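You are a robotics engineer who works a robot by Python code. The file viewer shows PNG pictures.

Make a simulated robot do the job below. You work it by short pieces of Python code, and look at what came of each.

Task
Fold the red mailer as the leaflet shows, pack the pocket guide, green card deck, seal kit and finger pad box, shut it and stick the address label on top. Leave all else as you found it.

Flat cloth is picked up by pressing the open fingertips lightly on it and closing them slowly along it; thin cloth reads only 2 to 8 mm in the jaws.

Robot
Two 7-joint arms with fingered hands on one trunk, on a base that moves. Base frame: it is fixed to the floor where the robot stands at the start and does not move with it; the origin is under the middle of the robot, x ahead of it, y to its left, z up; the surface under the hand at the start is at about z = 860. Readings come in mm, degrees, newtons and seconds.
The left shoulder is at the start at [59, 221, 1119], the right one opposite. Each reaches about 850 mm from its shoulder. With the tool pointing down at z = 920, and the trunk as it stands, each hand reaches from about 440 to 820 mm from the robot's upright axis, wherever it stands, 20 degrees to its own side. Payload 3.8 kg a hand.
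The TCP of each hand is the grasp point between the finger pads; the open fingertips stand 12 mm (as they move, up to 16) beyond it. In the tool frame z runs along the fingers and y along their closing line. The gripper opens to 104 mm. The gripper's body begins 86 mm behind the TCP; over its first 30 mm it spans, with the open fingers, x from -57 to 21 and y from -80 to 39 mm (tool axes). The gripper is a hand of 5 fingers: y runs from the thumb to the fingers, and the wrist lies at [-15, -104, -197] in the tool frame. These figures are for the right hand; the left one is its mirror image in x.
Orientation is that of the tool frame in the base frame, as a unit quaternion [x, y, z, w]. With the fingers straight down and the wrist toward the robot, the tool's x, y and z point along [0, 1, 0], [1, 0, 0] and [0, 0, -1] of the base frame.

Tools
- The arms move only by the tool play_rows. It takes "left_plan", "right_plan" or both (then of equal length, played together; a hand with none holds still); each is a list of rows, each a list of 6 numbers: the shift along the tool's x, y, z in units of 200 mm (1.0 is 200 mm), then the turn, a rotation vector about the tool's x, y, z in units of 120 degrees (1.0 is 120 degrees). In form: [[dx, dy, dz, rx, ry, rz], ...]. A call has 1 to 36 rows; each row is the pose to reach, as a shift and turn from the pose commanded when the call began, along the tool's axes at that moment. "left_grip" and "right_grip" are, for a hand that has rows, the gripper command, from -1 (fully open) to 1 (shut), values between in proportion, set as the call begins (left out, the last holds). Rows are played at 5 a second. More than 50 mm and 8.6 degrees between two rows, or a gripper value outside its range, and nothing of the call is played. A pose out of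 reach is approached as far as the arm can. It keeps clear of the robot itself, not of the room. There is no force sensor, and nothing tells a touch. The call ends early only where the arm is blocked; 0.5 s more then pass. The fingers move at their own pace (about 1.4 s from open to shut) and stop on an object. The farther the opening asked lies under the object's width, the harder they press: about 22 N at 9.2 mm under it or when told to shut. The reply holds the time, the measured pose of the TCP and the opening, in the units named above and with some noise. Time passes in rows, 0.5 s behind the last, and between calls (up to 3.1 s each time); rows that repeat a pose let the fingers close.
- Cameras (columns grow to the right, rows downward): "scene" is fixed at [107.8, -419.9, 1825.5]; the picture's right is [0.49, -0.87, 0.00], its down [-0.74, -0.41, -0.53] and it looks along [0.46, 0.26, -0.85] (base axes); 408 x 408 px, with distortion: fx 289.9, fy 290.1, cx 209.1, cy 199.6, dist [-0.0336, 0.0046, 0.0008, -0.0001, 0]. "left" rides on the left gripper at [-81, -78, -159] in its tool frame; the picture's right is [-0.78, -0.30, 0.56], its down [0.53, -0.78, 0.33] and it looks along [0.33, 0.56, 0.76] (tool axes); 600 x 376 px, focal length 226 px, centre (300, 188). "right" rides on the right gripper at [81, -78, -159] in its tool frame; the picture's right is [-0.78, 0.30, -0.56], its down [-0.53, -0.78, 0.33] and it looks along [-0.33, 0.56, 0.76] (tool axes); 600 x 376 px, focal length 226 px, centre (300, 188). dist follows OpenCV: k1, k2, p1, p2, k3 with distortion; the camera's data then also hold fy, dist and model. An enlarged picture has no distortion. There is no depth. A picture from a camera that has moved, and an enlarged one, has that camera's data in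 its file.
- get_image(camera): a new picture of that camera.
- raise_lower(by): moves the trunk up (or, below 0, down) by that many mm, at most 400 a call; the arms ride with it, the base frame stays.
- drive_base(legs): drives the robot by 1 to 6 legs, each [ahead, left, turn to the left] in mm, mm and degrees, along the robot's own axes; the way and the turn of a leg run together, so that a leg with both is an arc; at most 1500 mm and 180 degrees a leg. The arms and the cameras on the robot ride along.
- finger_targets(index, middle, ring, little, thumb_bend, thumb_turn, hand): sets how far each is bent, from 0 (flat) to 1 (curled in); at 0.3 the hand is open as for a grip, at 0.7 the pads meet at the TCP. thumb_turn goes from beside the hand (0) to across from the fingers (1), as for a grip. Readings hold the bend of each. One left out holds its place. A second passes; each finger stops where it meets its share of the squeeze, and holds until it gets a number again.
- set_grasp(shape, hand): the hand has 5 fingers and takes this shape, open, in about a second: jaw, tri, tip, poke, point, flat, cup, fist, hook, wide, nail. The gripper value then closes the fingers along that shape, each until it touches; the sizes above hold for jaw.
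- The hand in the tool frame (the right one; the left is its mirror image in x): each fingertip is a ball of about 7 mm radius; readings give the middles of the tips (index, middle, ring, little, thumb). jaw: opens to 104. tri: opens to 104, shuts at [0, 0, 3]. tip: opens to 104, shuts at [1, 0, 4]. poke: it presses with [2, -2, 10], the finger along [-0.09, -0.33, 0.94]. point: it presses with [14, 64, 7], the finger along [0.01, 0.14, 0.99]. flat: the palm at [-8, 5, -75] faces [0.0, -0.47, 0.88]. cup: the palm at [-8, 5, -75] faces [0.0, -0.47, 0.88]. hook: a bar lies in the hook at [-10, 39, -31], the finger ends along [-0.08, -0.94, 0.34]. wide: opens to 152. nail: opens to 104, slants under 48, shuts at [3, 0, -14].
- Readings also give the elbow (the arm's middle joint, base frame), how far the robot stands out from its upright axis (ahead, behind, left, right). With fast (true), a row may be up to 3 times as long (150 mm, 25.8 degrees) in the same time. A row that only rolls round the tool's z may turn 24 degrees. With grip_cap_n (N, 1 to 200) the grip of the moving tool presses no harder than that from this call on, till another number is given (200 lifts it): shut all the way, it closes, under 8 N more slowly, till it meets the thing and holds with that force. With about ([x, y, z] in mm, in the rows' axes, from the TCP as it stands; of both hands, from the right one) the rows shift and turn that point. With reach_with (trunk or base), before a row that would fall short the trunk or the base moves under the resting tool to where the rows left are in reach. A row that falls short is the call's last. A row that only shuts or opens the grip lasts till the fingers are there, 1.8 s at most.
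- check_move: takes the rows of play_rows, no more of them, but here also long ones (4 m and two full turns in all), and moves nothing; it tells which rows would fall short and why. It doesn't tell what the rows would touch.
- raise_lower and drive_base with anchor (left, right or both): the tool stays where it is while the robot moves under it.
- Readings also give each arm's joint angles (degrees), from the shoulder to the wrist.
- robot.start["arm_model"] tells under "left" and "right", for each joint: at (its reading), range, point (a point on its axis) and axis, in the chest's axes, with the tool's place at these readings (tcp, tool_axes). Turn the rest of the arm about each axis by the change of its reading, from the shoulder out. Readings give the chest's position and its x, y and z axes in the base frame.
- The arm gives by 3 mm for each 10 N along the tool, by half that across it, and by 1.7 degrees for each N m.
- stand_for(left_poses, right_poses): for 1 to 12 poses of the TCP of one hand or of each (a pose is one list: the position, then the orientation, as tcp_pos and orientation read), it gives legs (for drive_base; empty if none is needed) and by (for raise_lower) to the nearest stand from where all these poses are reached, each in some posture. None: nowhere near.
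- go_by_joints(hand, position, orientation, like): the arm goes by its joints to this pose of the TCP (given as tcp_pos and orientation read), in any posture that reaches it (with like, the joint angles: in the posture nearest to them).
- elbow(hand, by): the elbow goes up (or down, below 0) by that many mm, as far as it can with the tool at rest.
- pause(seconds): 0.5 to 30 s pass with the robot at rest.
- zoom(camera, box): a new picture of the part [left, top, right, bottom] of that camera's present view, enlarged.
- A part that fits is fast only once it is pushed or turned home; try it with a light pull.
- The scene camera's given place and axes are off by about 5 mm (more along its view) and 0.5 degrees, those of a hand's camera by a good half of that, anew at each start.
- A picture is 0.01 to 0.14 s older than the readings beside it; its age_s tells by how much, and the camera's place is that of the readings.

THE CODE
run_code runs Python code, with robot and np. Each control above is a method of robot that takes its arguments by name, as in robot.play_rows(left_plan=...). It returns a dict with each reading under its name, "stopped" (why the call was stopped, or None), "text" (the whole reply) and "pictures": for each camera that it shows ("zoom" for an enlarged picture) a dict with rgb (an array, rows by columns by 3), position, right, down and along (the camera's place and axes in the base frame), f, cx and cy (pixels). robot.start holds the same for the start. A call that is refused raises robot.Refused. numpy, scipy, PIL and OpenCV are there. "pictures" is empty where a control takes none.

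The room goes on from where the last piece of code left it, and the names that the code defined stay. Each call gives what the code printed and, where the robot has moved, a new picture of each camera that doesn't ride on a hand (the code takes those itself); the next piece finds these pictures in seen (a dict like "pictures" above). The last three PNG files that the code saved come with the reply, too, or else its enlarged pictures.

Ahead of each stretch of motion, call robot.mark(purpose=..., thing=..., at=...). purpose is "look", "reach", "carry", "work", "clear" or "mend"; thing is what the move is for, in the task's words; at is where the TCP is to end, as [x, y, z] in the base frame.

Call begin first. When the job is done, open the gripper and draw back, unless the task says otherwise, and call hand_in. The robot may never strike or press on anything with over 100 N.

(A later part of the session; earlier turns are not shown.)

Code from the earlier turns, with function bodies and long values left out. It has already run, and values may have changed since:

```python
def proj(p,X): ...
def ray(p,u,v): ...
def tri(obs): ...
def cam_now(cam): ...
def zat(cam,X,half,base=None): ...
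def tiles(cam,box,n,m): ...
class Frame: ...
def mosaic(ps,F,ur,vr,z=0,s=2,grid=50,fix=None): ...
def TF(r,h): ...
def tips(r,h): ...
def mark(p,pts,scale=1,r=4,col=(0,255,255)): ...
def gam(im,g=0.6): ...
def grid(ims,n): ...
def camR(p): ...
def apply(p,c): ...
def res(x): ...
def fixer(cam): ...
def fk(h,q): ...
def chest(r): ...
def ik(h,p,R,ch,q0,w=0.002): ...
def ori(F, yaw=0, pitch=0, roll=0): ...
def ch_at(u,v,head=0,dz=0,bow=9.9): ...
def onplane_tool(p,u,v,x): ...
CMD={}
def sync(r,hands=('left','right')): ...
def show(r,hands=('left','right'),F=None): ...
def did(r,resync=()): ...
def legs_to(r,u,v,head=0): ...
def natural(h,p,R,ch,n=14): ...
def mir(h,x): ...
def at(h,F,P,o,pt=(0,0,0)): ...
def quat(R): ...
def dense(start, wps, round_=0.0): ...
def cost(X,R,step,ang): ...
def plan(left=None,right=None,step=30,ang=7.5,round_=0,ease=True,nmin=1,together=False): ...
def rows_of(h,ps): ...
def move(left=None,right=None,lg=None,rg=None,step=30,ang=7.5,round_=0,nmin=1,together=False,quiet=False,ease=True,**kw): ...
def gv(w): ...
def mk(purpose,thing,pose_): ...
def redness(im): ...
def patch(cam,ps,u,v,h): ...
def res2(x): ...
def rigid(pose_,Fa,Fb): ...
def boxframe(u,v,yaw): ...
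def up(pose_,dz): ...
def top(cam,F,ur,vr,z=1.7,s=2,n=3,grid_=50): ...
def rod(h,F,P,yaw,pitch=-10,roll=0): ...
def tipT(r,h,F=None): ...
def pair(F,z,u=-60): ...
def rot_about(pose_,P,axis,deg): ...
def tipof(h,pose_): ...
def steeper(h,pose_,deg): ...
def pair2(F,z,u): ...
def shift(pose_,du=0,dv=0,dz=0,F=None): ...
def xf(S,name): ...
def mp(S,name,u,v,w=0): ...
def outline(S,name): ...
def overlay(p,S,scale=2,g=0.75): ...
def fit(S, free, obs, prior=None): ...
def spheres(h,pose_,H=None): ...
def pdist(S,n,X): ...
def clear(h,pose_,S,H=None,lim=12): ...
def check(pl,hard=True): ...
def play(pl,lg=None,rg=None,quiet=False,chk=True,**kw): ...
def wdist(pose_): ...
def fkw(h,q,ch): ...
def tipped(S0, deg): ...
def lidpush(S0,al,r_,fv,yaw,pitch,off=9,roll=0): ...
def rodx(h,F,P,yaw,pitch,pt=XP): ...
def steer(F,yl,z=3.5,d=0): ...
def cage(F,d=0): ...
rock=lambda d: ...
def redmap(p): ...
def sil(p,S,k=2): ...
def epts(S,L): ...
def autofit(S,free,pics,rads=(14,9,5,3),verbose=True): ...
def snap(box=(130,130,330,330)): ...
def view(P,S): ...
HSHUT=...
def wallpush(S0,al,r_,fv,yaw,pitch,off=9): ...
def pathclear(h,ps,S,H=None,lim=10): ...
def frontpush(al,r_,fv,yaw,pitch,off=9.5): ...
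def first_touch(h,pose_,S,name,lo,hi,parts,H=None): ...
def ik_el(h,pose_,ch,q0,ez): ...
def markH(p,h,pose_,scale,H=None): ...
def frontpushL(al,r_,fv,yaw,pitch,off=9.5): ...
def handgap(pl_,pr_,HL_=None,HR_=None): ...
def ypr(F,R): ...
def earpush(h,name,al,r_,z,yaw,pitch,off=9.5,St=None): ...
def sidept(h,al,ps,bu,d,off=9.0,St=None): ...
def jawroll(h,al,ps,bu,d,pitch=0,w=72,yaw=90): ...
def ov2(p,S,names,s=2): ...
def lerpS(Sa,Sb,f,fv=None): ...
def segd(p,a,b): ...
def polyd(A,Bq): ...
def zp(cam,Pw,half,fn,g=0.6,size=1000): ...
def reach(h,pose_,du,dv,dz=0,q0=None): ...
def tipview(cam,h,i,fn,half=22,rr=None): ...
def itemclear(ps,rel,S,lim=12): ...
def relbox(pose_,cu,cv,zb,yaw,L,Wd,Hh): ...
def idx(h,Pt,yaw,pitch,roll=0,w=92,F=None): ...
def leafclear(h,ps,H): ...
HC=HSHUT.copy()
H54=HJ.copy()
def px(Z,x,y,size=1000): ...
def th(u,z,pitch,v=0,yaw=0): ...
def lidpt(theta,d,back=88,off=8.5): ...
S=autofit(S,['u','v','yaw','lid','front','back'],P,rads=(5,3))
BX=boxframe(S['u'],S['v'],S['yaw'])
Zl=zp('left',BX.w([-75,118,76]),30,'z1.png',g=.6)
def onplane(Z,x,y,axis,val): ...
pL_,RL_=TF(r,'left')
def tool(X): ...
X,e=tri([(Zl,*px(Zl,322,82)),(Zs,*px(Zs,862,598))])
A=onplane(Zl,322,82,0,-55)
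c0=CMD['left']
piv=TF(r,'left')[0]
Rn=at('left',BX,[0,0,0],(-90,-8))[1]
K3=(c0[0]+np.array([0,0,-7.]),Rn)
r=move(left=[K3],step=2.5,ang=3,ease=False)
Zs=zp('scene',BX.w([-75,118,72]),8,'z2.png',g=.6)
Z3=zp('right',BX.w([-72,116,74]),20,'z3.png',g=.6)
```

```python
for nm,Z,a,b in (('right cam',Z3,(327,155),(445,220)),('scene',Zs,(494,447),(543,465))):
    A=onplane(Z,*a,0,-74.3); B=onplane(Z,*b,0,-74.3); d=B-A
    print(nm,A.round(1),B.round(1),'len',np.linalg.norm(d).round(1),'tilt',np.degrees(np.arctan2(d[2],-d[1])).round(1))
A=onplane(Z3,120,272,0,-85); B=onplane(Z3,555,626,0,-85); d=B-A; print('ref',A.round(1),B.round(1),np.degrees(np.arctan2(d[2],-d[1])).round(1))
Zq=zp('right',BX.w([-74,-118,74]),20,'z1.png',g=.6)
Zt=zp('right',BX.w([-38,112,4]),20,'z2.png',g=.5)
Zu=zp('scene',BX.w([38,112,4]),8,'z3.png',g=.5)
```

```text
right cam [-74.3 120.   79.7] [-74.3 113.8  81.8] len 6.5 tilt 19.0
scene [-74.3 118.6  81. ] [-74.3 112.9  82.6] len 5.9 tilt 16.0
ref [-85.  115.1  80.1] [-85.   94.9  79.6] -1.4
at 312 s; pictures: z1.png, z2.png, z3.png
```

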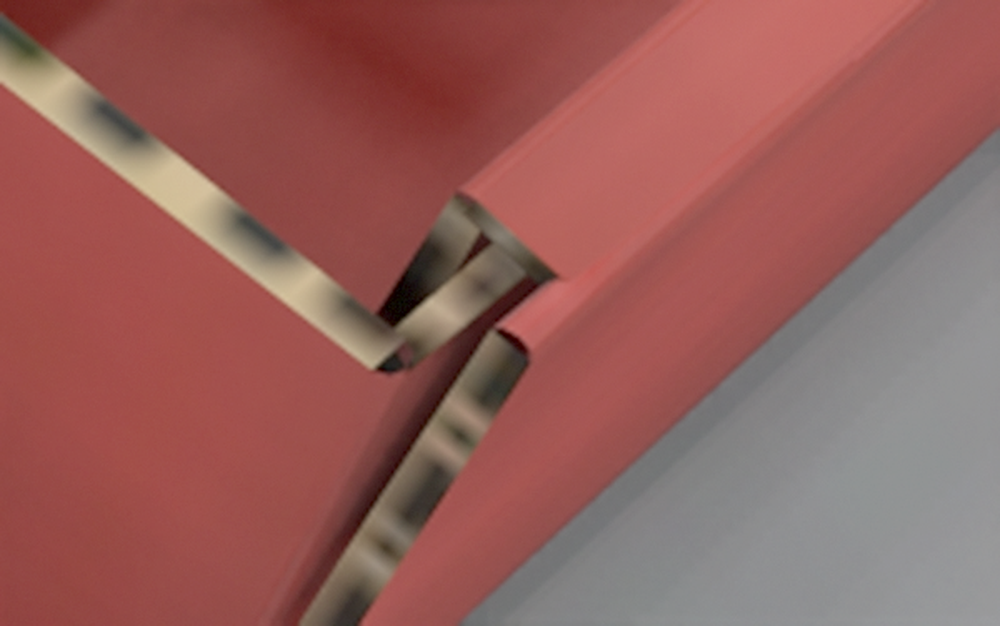

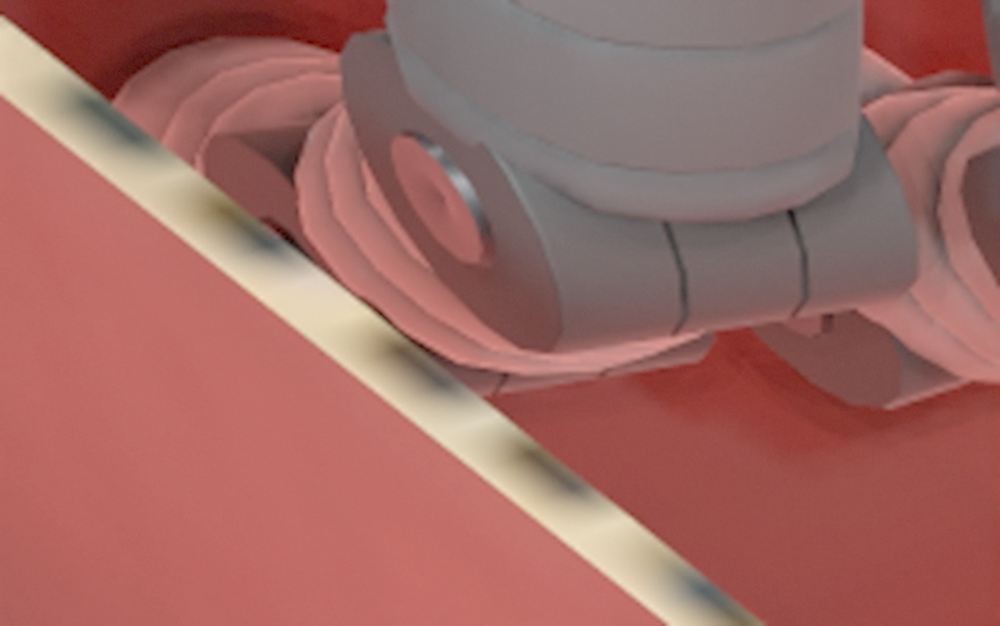

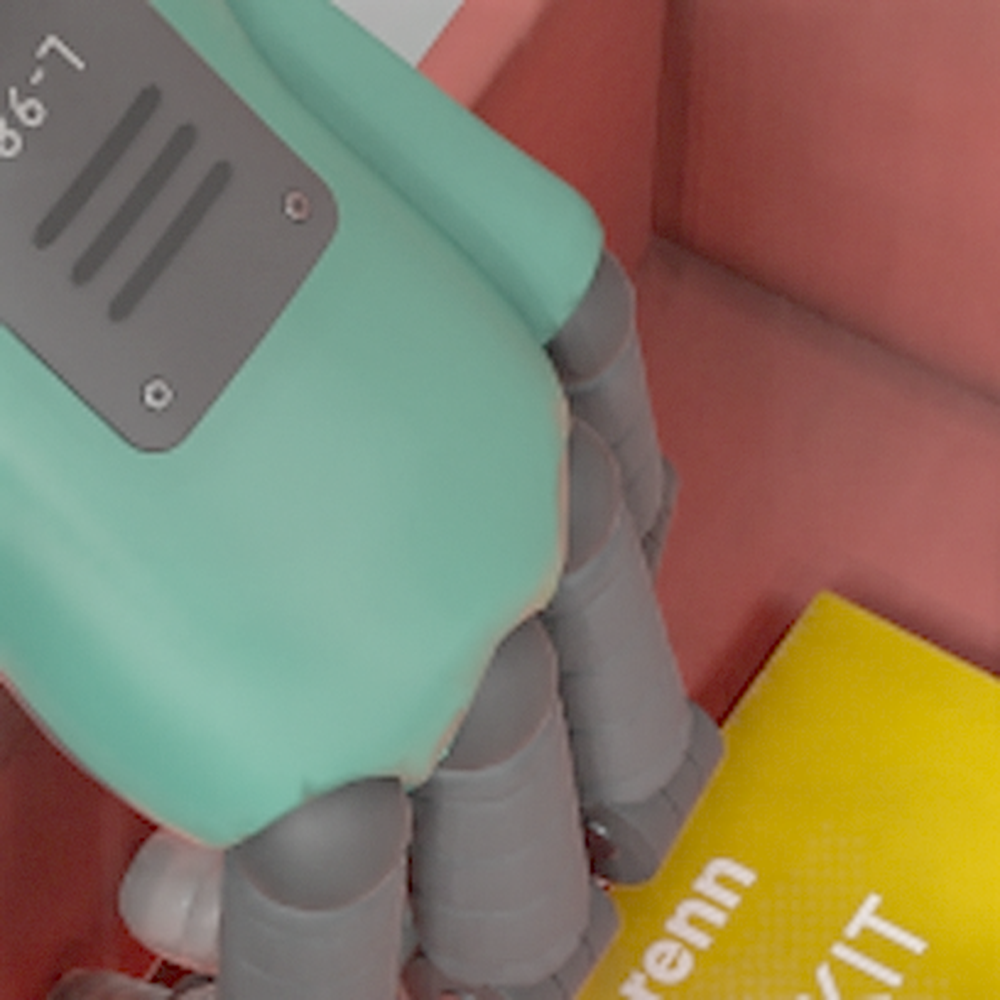

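```python
A=onplane(Zq,562,282,0,-74.3); B=onplane(Zq,468,196,0,-74.3); d=B-A
print(A.round(1),B.round(1),'len',np.linalg.norm(d).round(1),'tilt',np.degrees(np.arctan2(d[2],d[1])).round(1))
A=onplane(Zq,372,368,0,-85); B=onplane(Zq,0,82,0,-85); d=B-A; print('ref',A.round(1),B.round(1),np.degrees(np.arctan2(d[2],d[1])).round(1))
# outer wall front edges: lean
A=onplane(Zq,528,358,0,-78.5); B=onplane(Zq,362,626,0,-78.5); d=A-B; print('right outer wall',A.round(1),B.round(1),np.degrees(np.arctan2(-d[1],d[2])).round(1))
A=onplane(Z3,482,262,0,-74.3); B=onplane(Z3,565,555,0,-73.5); d=A-B; print('left inner',A.round(1),B.round(1),np.degrees(np.arctan2(d[1],d[2])).round(1))
A=onplane(Zs,450,476,0,-78.5); B=onplane(Zs,487,820,0,-78.5); d=A-B; print('left outer',A.round(1),B.round(1),np.degrees(np.arctan2(d[1],d[2])).round(1))
```

```text
[ -74.3 -119.9   81.2] [ -74.3 -113.5   82. ] len 6.4 tilt 7.2
ref [ -85.  -117.    81.9] [-85.  -94.2  81. ] -2.3
right outer wall [ -78.5 -121.6   80.6] [ -78.5 -121.8   45.1] -0.4
left inner [-74.3 112.2  80.9] [-73.5 113.   63. ] -2.3
left outer [-78.5 120.9  79.5] [-78.5 120.9   9.9] 0.1
at 312 s; pictures: none, as the robot has not moved
```

```python
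r=did(robot.finger_targets(hand='left',index=.69,middle=.70))
show(r,('left',)); print(BX.l(tips(r,'left')).round(1),r['left_bend'])
Z1=zp('right',BX.w([38,110,4]),22,'z1.png',g=.5)
Zs=zp('scene',BX.w([-75,118,72]),8,'z2.png',g=.6)
Z3=zp('right',BX.w([-72,116,74]),20,'z3.png',g=.6)
```

```text
t 312.8 stopped None
left tcp [135.7  90.3  14.4] lag [ 1.9 -2.1  3.4] rot [-0.3 -0.3 -0.2] w 10.5 q [ 42.  57. -60. 114.  73. -60. -26.]
[[-48.6 105.8  11.7]
 [-30.1 105.3  13.7]
 [-12.9  94.8  11.2]
 [  2.7  97.   23.8]
 [-38.9 129.9  13.3]] [0.7, 0.7, 0.58, 0.63, 0.67, 1.0]
at 313 s; pictures: scene, z1.png, z2.png, z3.png
```

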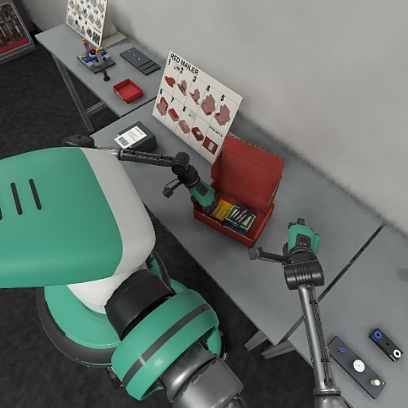

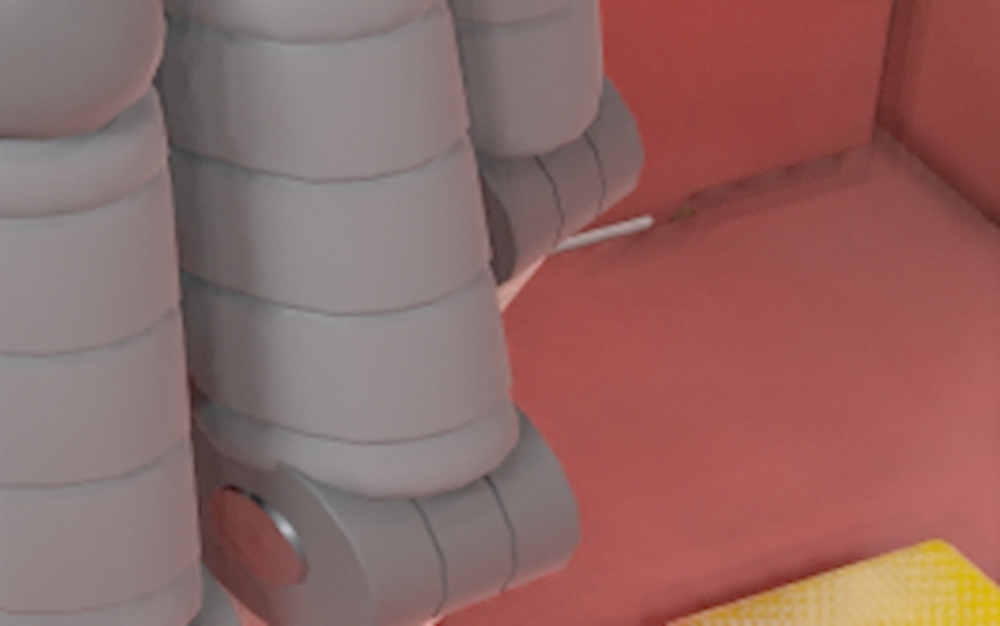

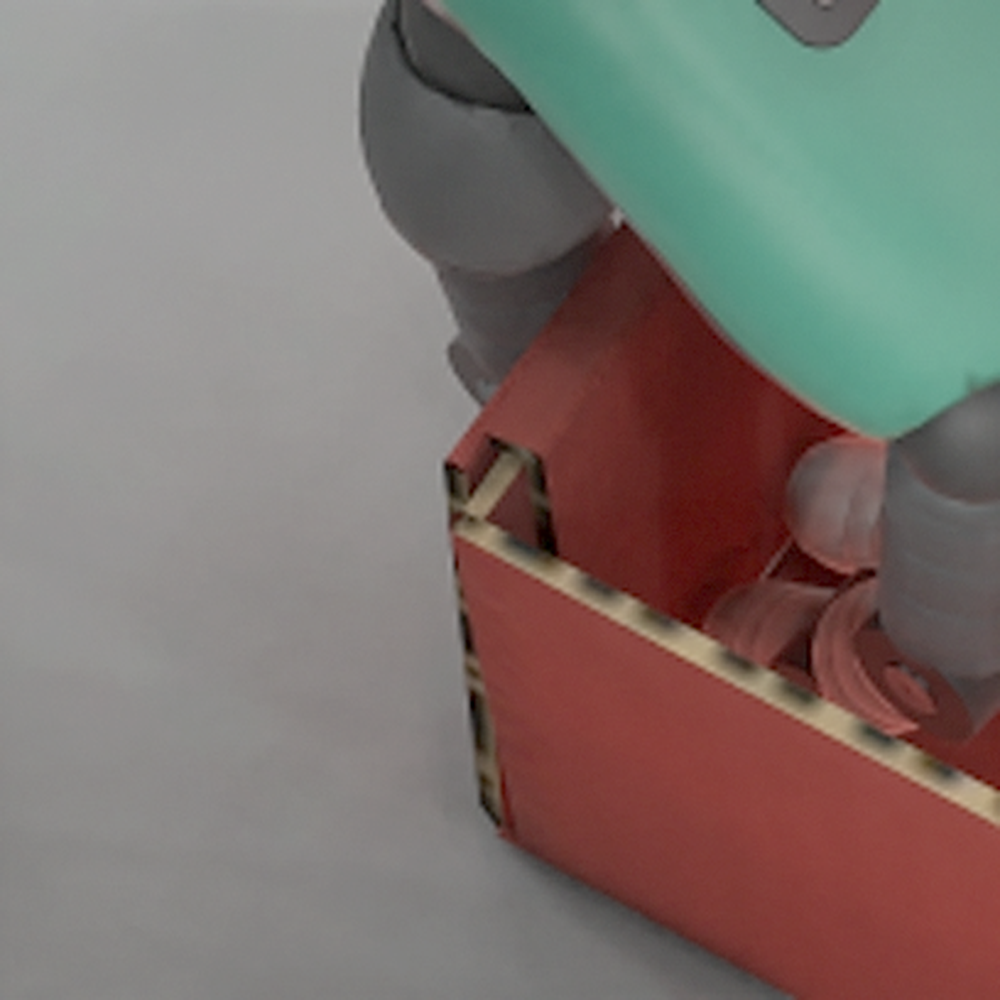

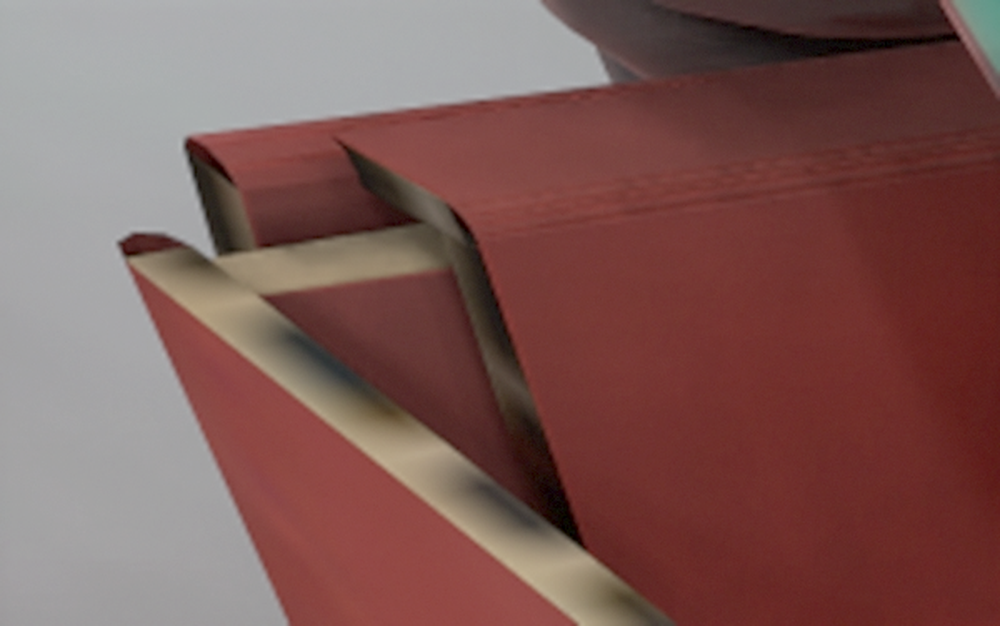

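```python
r=did(robot.finger_targets(hand='left',index=.67,middle=.675))
show(r,('left',)); print(BX.l(tips(r,'left')).round(1),r['left_bend'])
Z1=zp('right',BX.w([38,110,4]),22,'z1.png',g=.5)
Zs=zp('scene',BX.w([-55,112,25]),8,'z2.png',g=.5)
Z3=zp('right',BX.w([-60,112,35]),30,'z3.png',g=.5)
```

```text
t 313.7 stopped None
left tcp [134.3  89.5  15.6] lag [ 0.5 -2.9  4.6] rot [-0.4 -0.1 -0.1] w 6.8 q [ 42.  56. -60. 114.  73. -60. -26.]
[[-46.7 110.9  10.9]
 [-30.8 107.1  11.9]
 [-14.5  94.4  12.3]
 [  1.1  96.6  24.9]
 [-39.3 132.1  13.1]] [0.71, 0.69, 0.58, 0.63, 0.67, 1.0]
at 314 s; pictures: scene, z1.png, z2.png, z3.png
```

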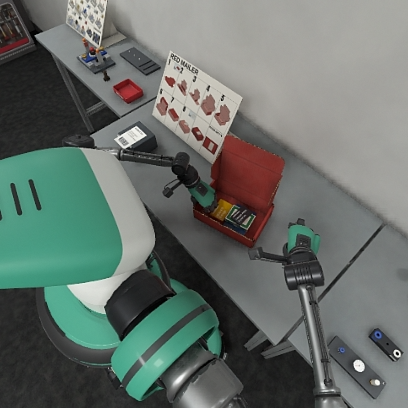

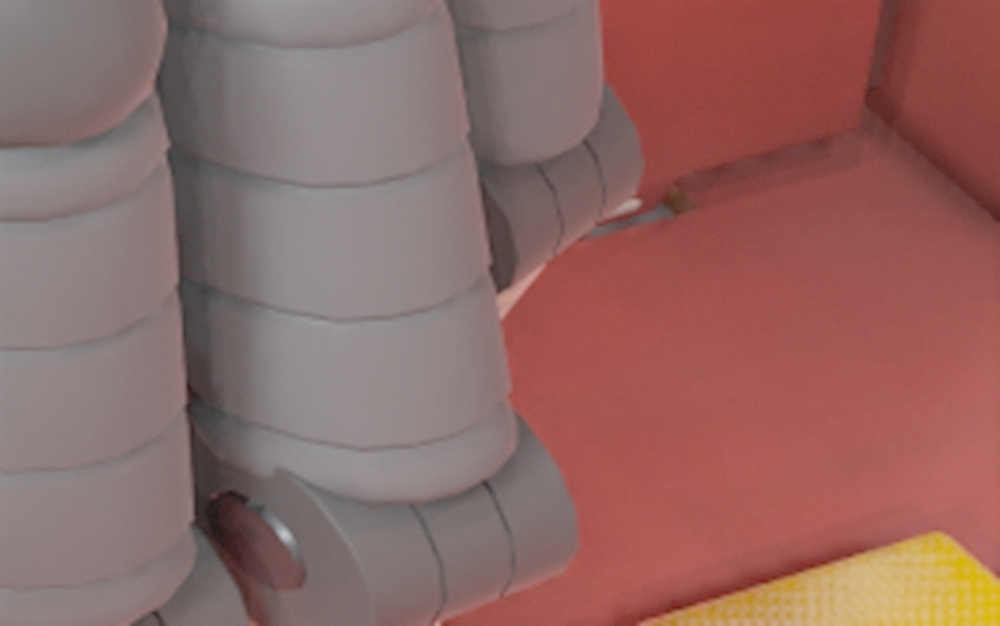

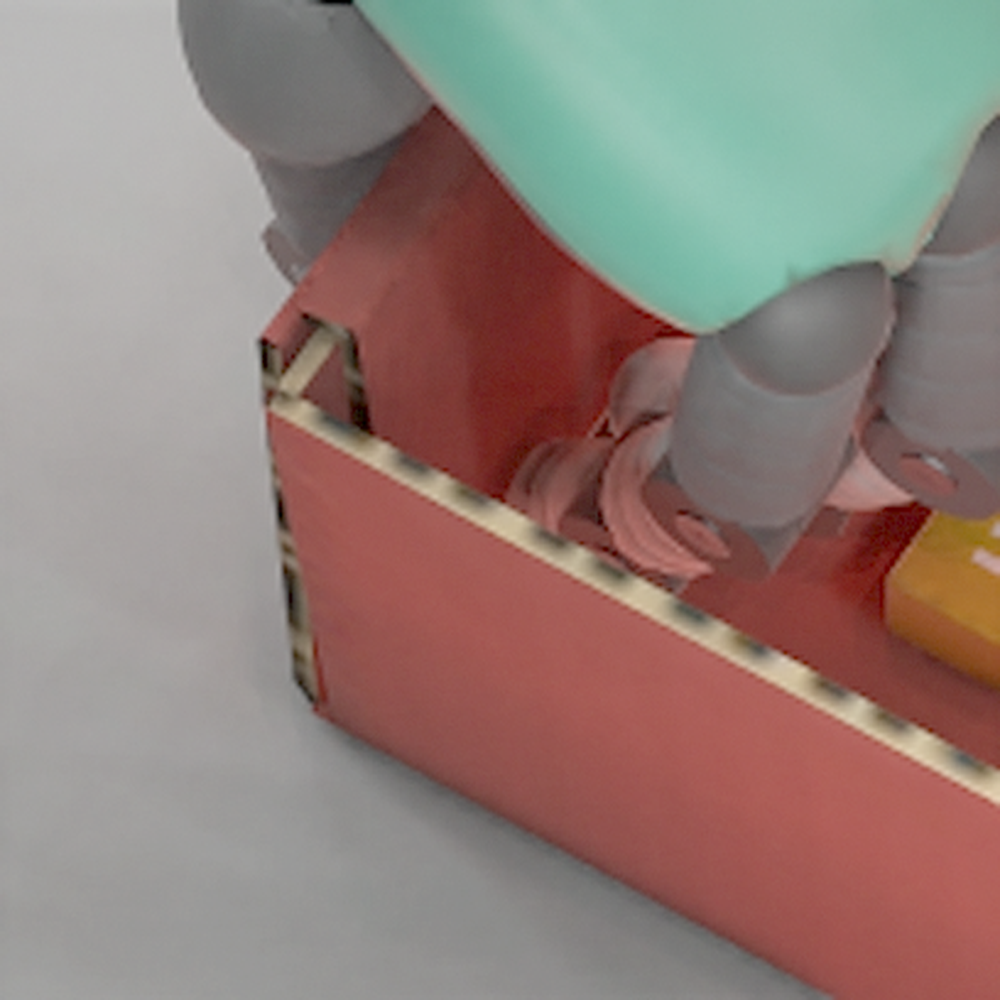

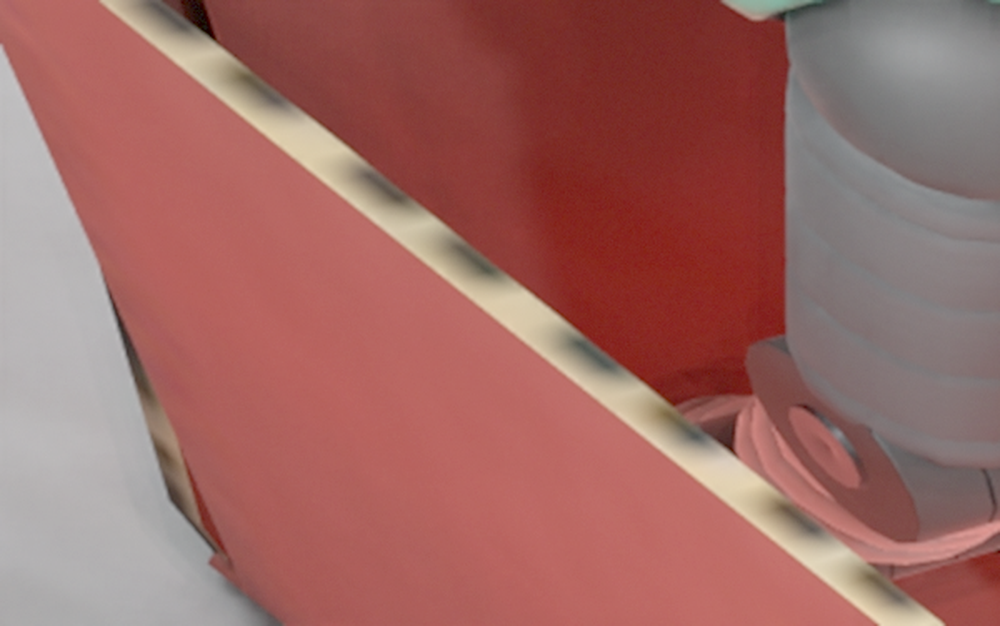

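```python
pa,Ra=TF(r,'left'); tp=tips(r,'left')[0]; loc=Ra.T@(tp-pa)
Rn=at('left',BX,[0,0,0],(-90,0))[1]
K4=(tp+np.array([0,0,1.0])-Rn@loc,Rn); print(BX.l(K4[0]).round(1),loc.round(1))
mk('clear','left inner panel',up(K4,3))
r=move(left=[K4],step=2.5,ang=3,ease=False,quiet=True)
print(BX.l(tips(r,'left')).round(1),r['left_bend'],r['left_grip_width'])
r=play({'left':[K4,up(K4,1.5),up(K4,3),up(K4,3),up(K4,3)]},lg=gv(36))
print(BX.l(tips(r,'left')).round(1),r['left_bend'])
Z1=zp('right',BX.w([38,110,4]),22,'z1.png',g=.5)
Zs=zp('scene',BX.w([-20,90,25]),30,'z2.png',g=.5)
Z3=zp('right',BX.w([-72,116,74]),20,'z3.png',g=.6)
```

```text
[-41.9 117.5  15.8] [-4.8  6.6  3.9]
[[-48.3 103.4  11.5]
 [-29.3 108.1  12.5]
 [-13.   96.   15.6]
 [  2.7  99.8  27.8]
 [-38.5 131.7  12.7]] [0.63, 0.66, 0.58, 0.63, 0.67, 1.0] 14.2
t 316.9 stopped None
left tcp [134.7  90.   20. ] lag [ 0.7 -0.1  1.2] rot [ 0.1  0.3 -0.1] w 35.6 q [ 38.  60. -57. 115.  80. -52. -32.]
right tcp [ 163.  -251.4  228.8] lag [ 1.7  1.4 -0.9] rot [ 0.2  0.1 -0.1] w 92.6 q [  6. 101.  -2. 138.  76. -39.  30.]
[[-47.9  91.9  15.9]
 [-30.1  92.1  15.3]
 [-13.3  91.5  18.4]
 [  0.7  88.7  32.2]
 [-41.3 143.6  17.6]] [0.56, 0.56, 0.56, 0.56, 0.56, 1.0]
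at 317 s; pictures: scene, z1.png, z2.png, z3.png
```

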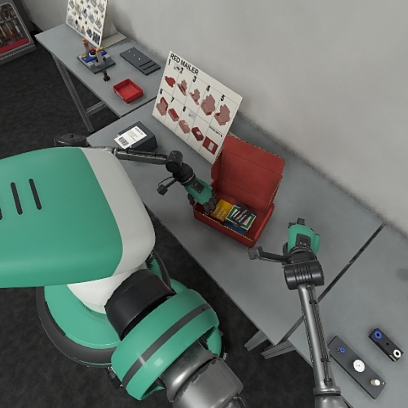

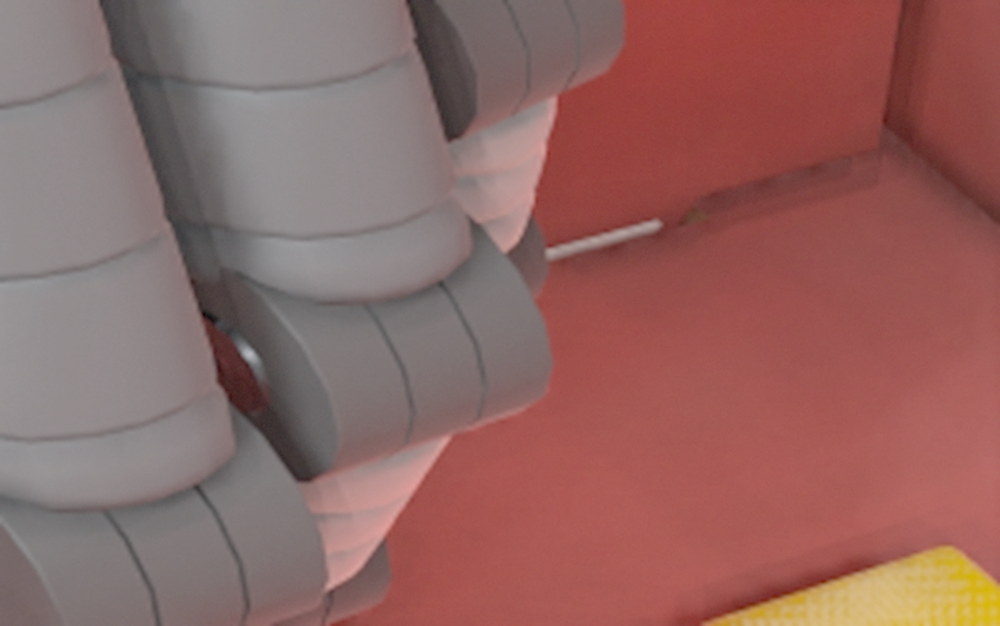

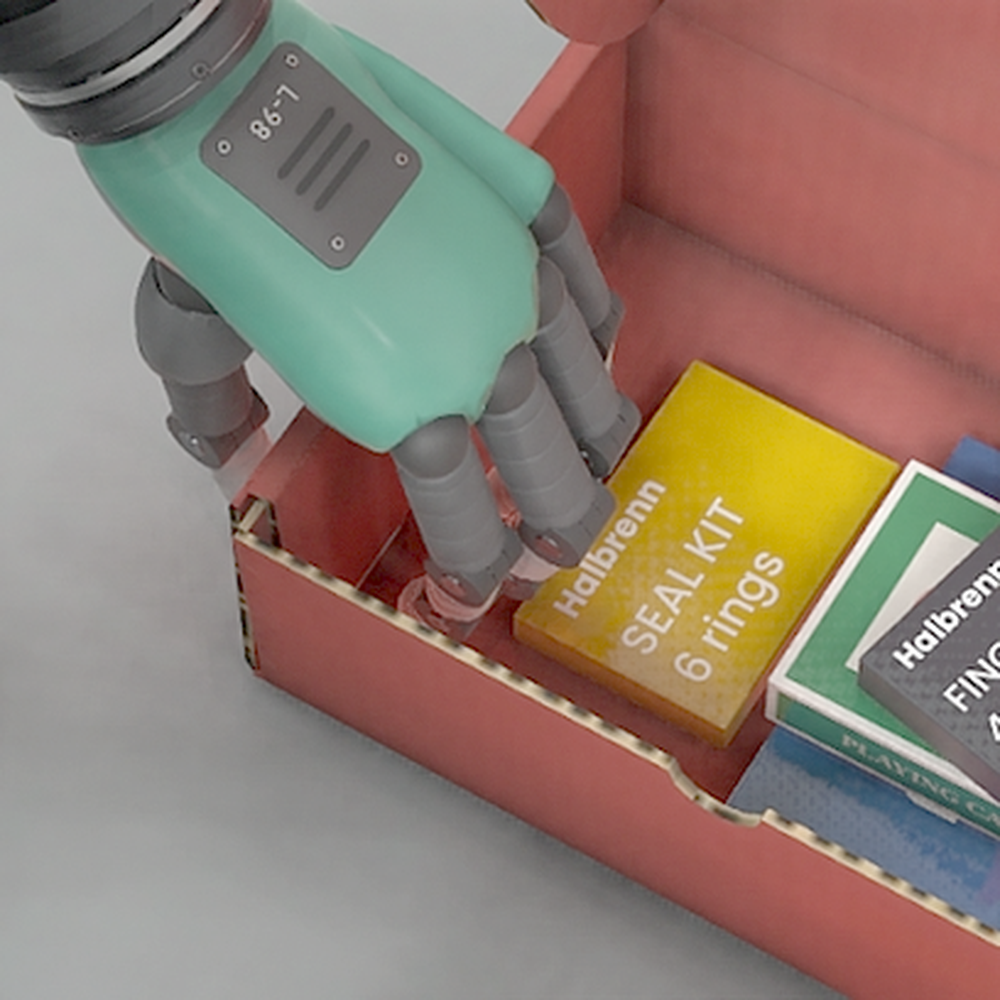

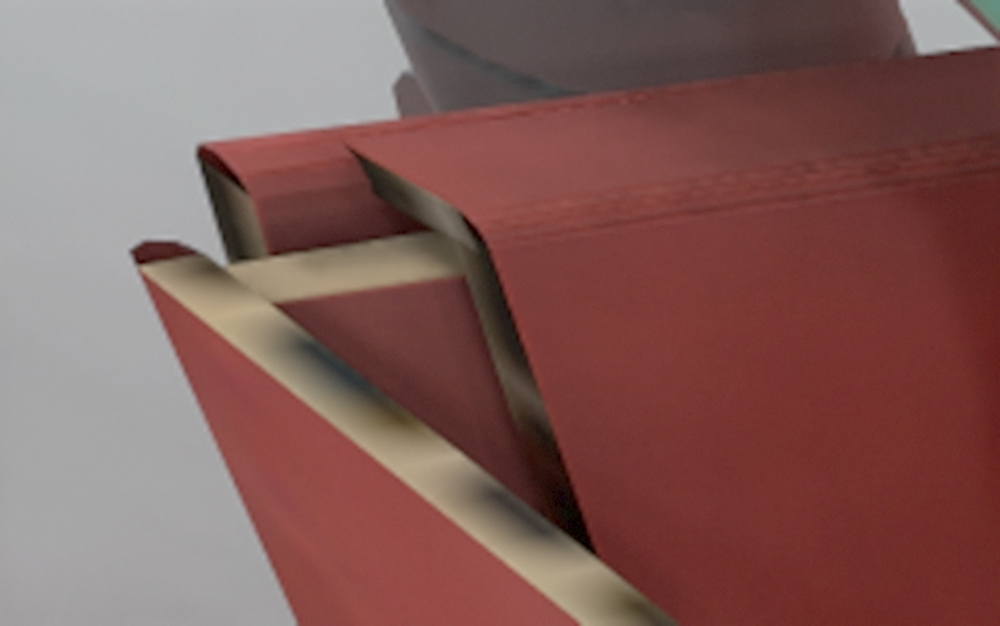

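```python
for nm,Z,a,b in (('right cam',Z3,(345,145),(464,212)),):
    A=onplane(Z,*a,0,-74.3); B=onplane(Z,*b,0,-74.3); d=B-A
    print(nm,A.round(1),B.round(1),'tilt',np.degrees(np.arctan2(d[2],-d[1])).round(1))
ft=np.array(r['left_fingertips']); print(ft)
mid=(ft[0]+ft[1])/2
def sp(z,v=114.8,u=-45,pitch=7):
    R=at('left',BX,[0,0,0],(-90,pitch))[1]; return (BX.w([u,v,z])-R@mid,R)
W=[sp(60,93,-41,2),sp(96,97,-44,5),sp(102,108,-45,7),sp(93)]
pl_=plan(left=W,step=24,round_=6)
print(len(pl_['left']),check(pl_,hard=False))
H36=(H54+HC)/2 if H54.shape==HC.shape else H54
for p_ in pl_['left']: print(BX.l(p_[0]+p_[1]@mid).round(),clear('left',p_,S,H36,lim=10))
```

```text
right cam [-74.3 117.2  82.6] [-74.3 111.1  84.7] tilt 18.4
[[ -6.5  25.4   4. ]
 [ 11.3  25.1   4.6]
 [ 28.1  25.7   1.4]
 [ 42.1  28.4 -12.5]
 [  0.  -26.3   2.5]]
6 True
[-40.  92.  27.] {}
[-41.  93.  47.] {'flapL': (9.0, 34)}
[-42.  94.  68.] {'flapL': (9.7, 33)}
[-43.  96.  88.] {}
[-45. 110.  99.] {}
[-45. 115.  93.] {'sideL': (8.5, 0), 'spineL': (7.8, 0), 'innerL': (7.8, 0)}
at 317 s; pictures: scene
```

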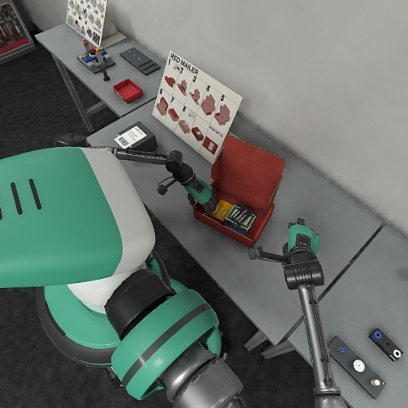

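```python
pl_=plan(left=W,step=20,round_=6)
mk('mend','left inner panel',sp(86))
r=play(pl_)
print(BX.l(tips(r,'left')).round(1))
Zl=zp('left',BX.w([-62,115,86]),45,'z1.png',g=.55)
Zs=zp('scene',BX.w([-60,115,80]),8,'z2.png',g=.55)
Z3=zp('right',BX.w([-58,115,86]),25,'z3.png',g=.55)
```

```text
t 318.8 stopped None
left tcp [123.5 111.1  94.6] lag [1.1 0.6 0.4] rot [-0.2  0.2 -0. ] w 35.6 q [ 36.  73. -49. 124.  96. -49. -39.]
right tcp [ 163.1 -251.5  228.8] lag [ 1.8  1.3 -0.9] rot [ 0.2  0.1 -0.1] w 92.6 q [  6. 101.  -2. 138.  76. -39.  30.]
[[-52.7 115.   93.8]
 [-34.9 115.2  93.1]
 [-18.1 115.   96.3]
 [ -4.  114.  110.4]
 [-46.2 166.5  88.9]]
at 319 s; pictures: scene, z1.png, z2.png, z3.png
```

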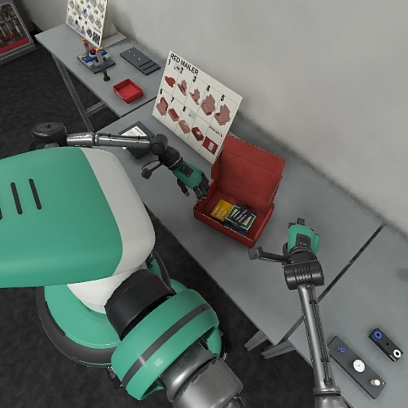

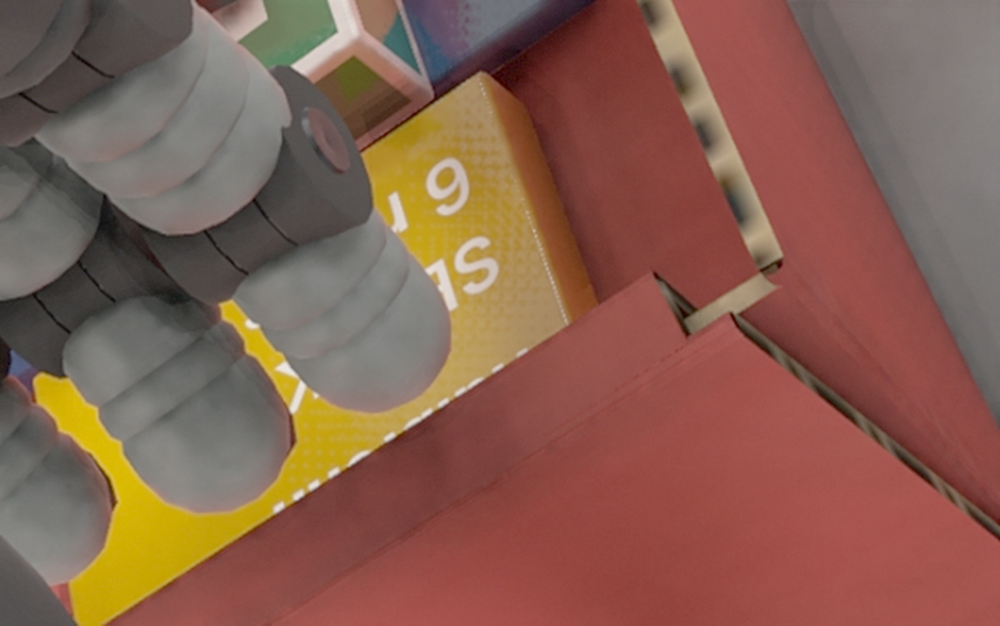

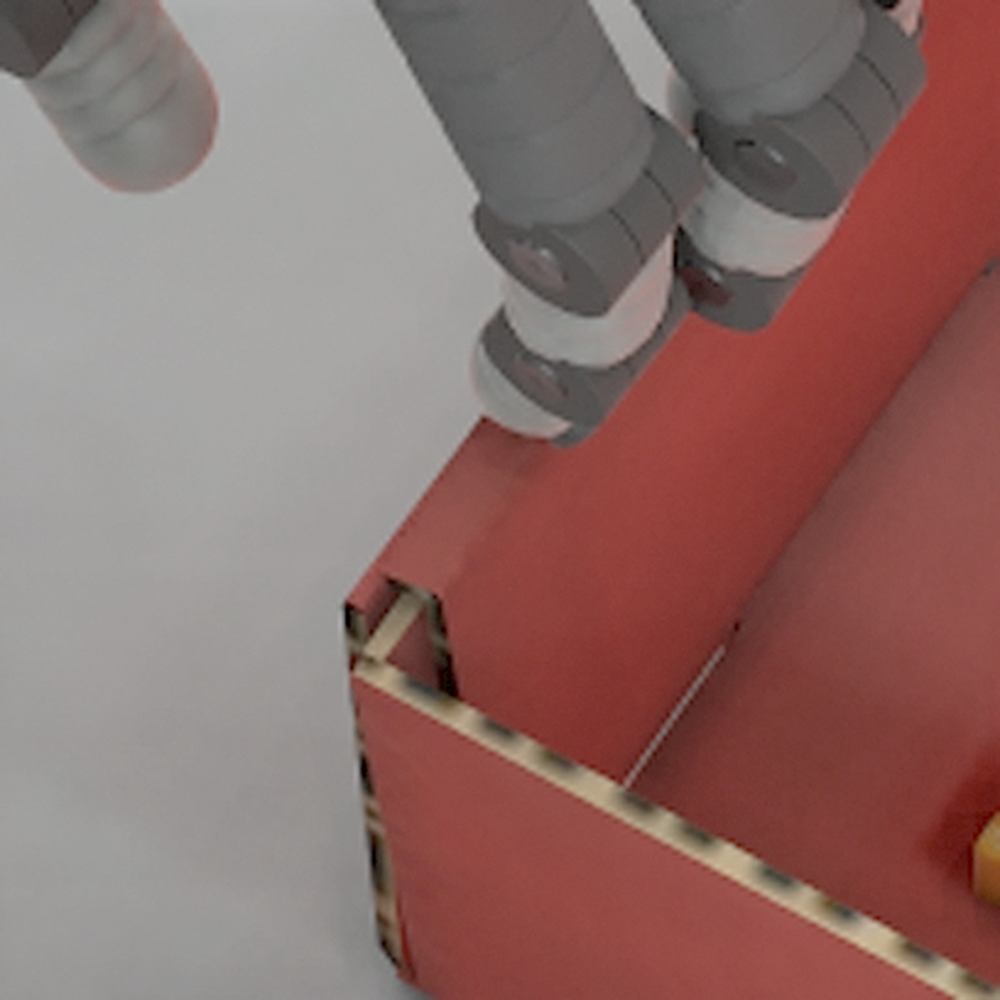

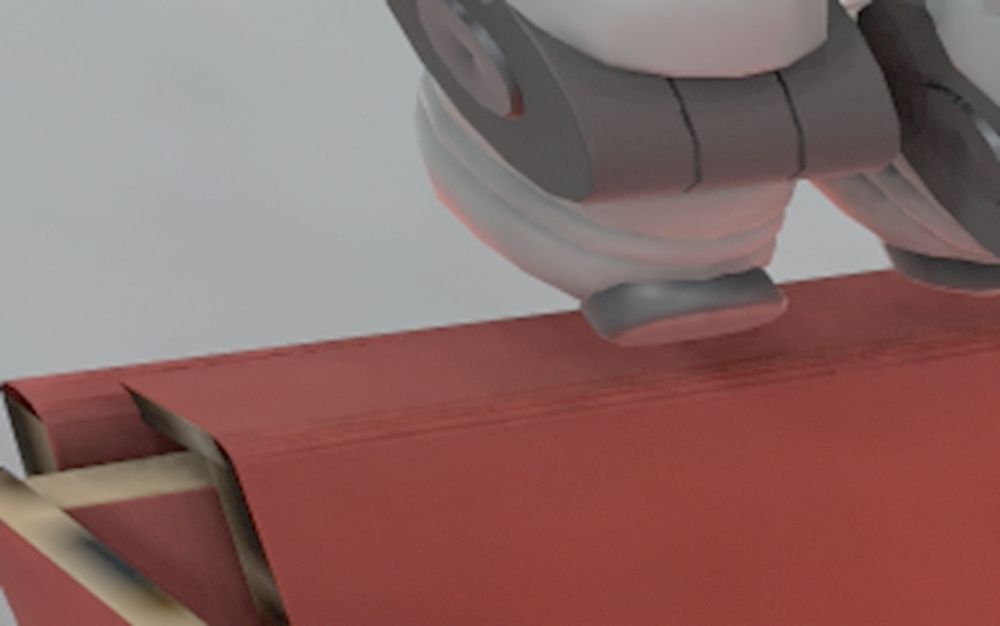

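```python
for obs in ([(Zl,655,272),(Z3,218,436)],[(Zl,655,272),(Zs,437,596)],[(Zl,688,338),(Z3,122,383)],[(Zl,688,338),(Zs,386,578)]):
    X,e=tri([(Z,*px(Z,x,y)) for Z,x,y in obs]); print(BX.l(X).round(1),np.round(e,1))
tp=tips(r,'left')
for Z in (Zl,Z3,Zs):
    q=proj(Z,tp[:2])*1000/Z['rgb'].shape[1]; print(q.round())
for z in (81,82,83,84): print(z,onplane(Zl,655,272,2,z).round(1),onplane(Zl,110,626,2,z).round(1))
print(onplane(Zl,377,337,2,93.8).round(1),onplane(Zl,212,432,2,93.1).round(1))
```

```text
[-72.8 115.1  80.1] [1. 1.]
[-72.8 114.6  79.3] [0.8 0.8]
[-72.8 121.2  78.1] [0.9 0.9]
[-72.6 120.6  77.3] [0.8 0.8]
[[358. 335.]
 [199. 450.]]
[[589. 185.]
 [941. 153.]]
[[536. 368.]
 [634. 235.]]
81 [-74.2 116.2  81. ] [-14.  116.5  81. ]
82 [-74.5 117.   82. ] [-14.7 117.3  82. ]
83 [-74.8 117.7  83. ] [-15.4 118.1  83. ]
84 [-75.2 118.5  84. ] [-16.1 118.8  84. ]
[-54.3 116.3  93.8] [-36.5 114.4  93.1]
at 319 s; pictures: none, as the robot has not moved
```

```python
mk('mend','left inner panel',sp(76,115.3))
r=move(left=[sp(76,115.3)],step=5,ease=False)
print(BX.l(tips(r,'left')).round(1),r['left_bend'])
Z1=zp('right',BX.w([38,110,4]),22,'z1.png',g=.5)
Zs=zp('scene',BX.w([-60,115,80]),8,'z2.png',g=.55)
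Z3=zp('right',BX.w([-62,115,80]),22,'z3.png',g=.55)
```

```text
t 320.1 stopped None
left tcp [123.2 108.5  83.6] lag [ 1.  -2.5  6.4] rot [-0.7 -0.5 -0. ] w 36.1 q [ 35.  72. -49. 123.  96. -47. -40.]
right tcp [ 161.5 -253.8  228.8] lag [ 0.2 -1.  -0.9] rot [ 0.1 -0.  -0.1] w 92.6 q [  6. 101.  -2. 138.  76. -39.  30.]
[[-52.9 113.9  83. ]
 [-36.9 113.3  84.6]
 [-19.1 112.6  85.8]
 [ -5.2 111.8 100. ]
 [-47.1 164.   77.6]] [0.57, 0.58, 0.56, 0.56, 0.56, 1.0]
at 320 s; pictures: scene, z1.png, z2.png, z3.png
```

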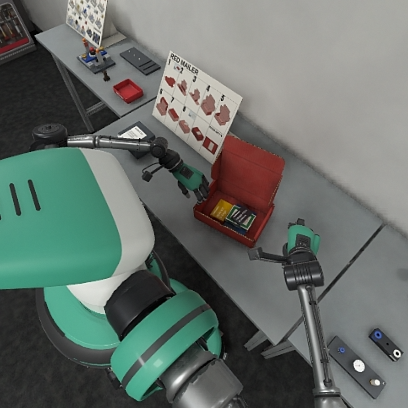

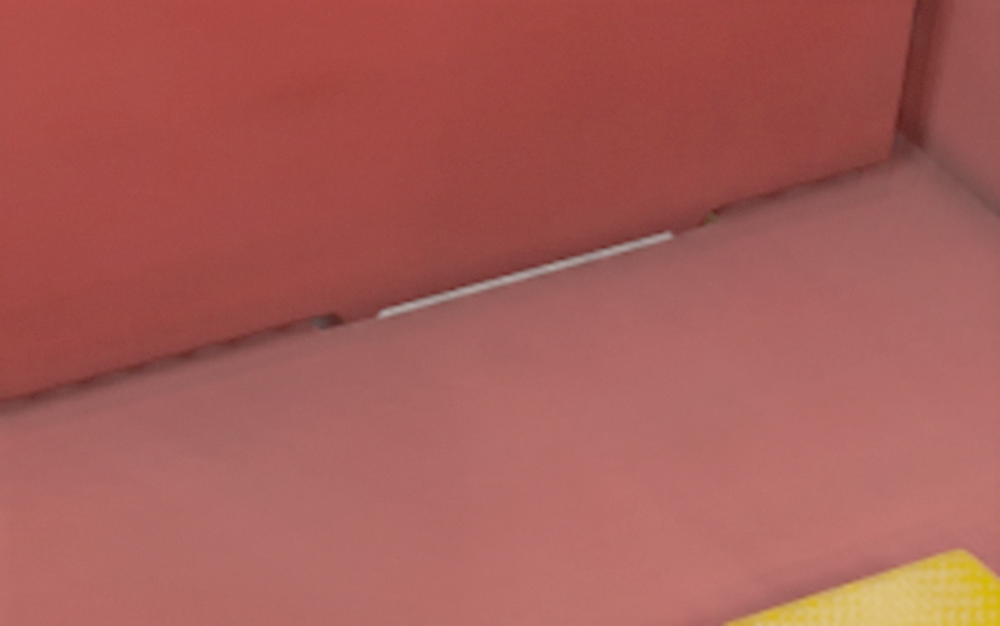

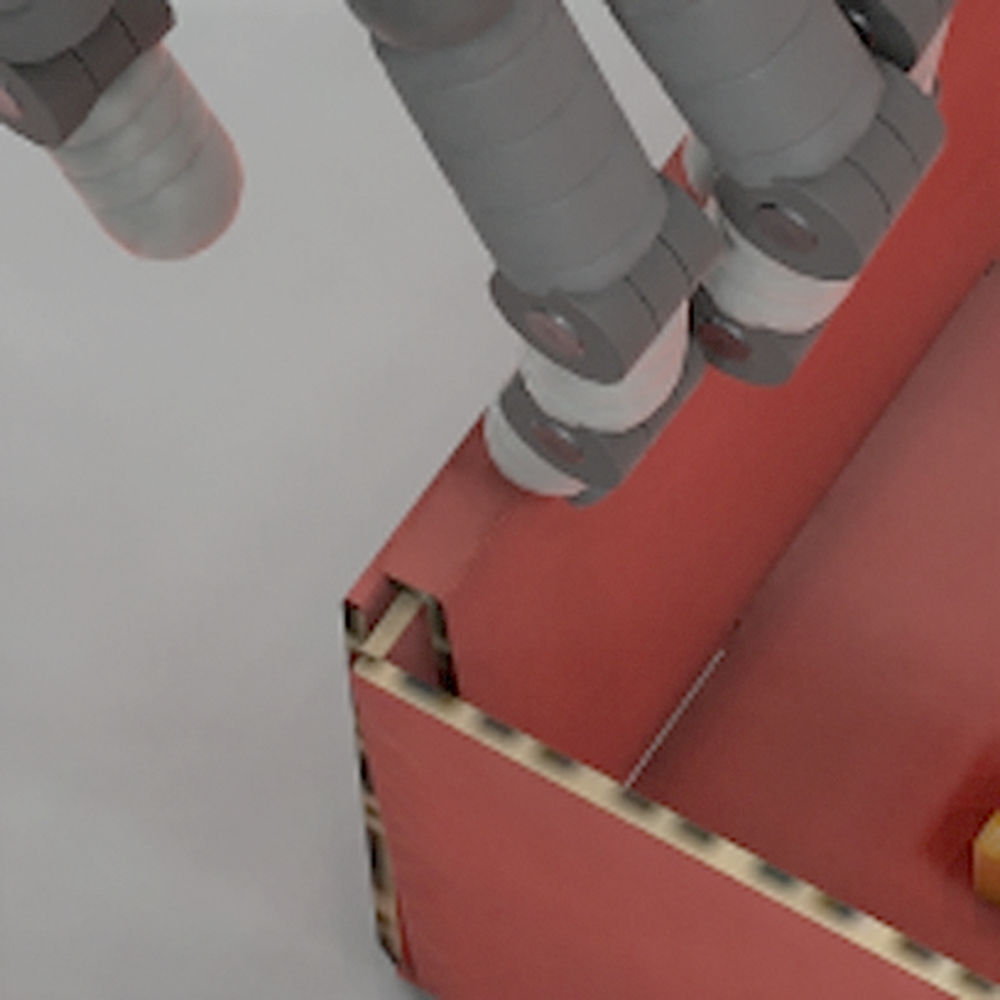

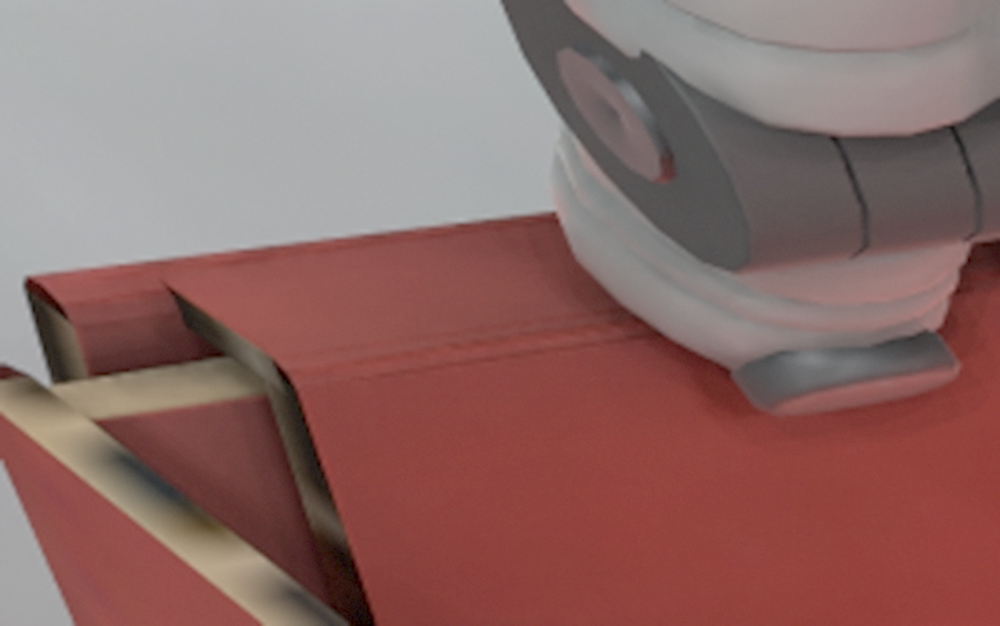

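```python
mk('mend','left inner panel',sp(69,116))
p_=plan(left=[sp(69,116)],step=3.6,ease=False); p_['left']+=[p_['left'][-1]]*2
r=play(p_)
print(BX.l(tips(r,'left')).round(1),r['left_bend'])
Z1=zp('right',BX.w([38,110,4]),22,'z1.png',g=.5)
Z3=zp('right',BX.w([-62,115,80]),22,'z3.png',g=.55)
```

```text
t 321.4 stopped None
left tcp [123.8 107.4  82.5] lag [ 1.7 -4.2 12.3] rot [-1.3 -1.3 -0.1] w 36.4 q [ 34.  72. -49. 122.  96. -46. -41.]
right tcp [ 159.6 -253.5  229.1] lag [-1.6 -0.7 -0.6] rot [ 0.1 -0.  -0.1] w 92.6 q [  6. 101.  -2. 138.  76. -39.  30.]
[[-52.9 110.6  82.6]
 [-36.3 113.   83.6]
 [-18.9 111.4  85.4]
 [ -5.1 110.8  99.7]
 [-46.8 162.7  76.1]] [0.56, 0.58, 0.56, 0.56, 0.57, 1.0]
at 321 s; pictures: scene, z1.png, z3.png
```

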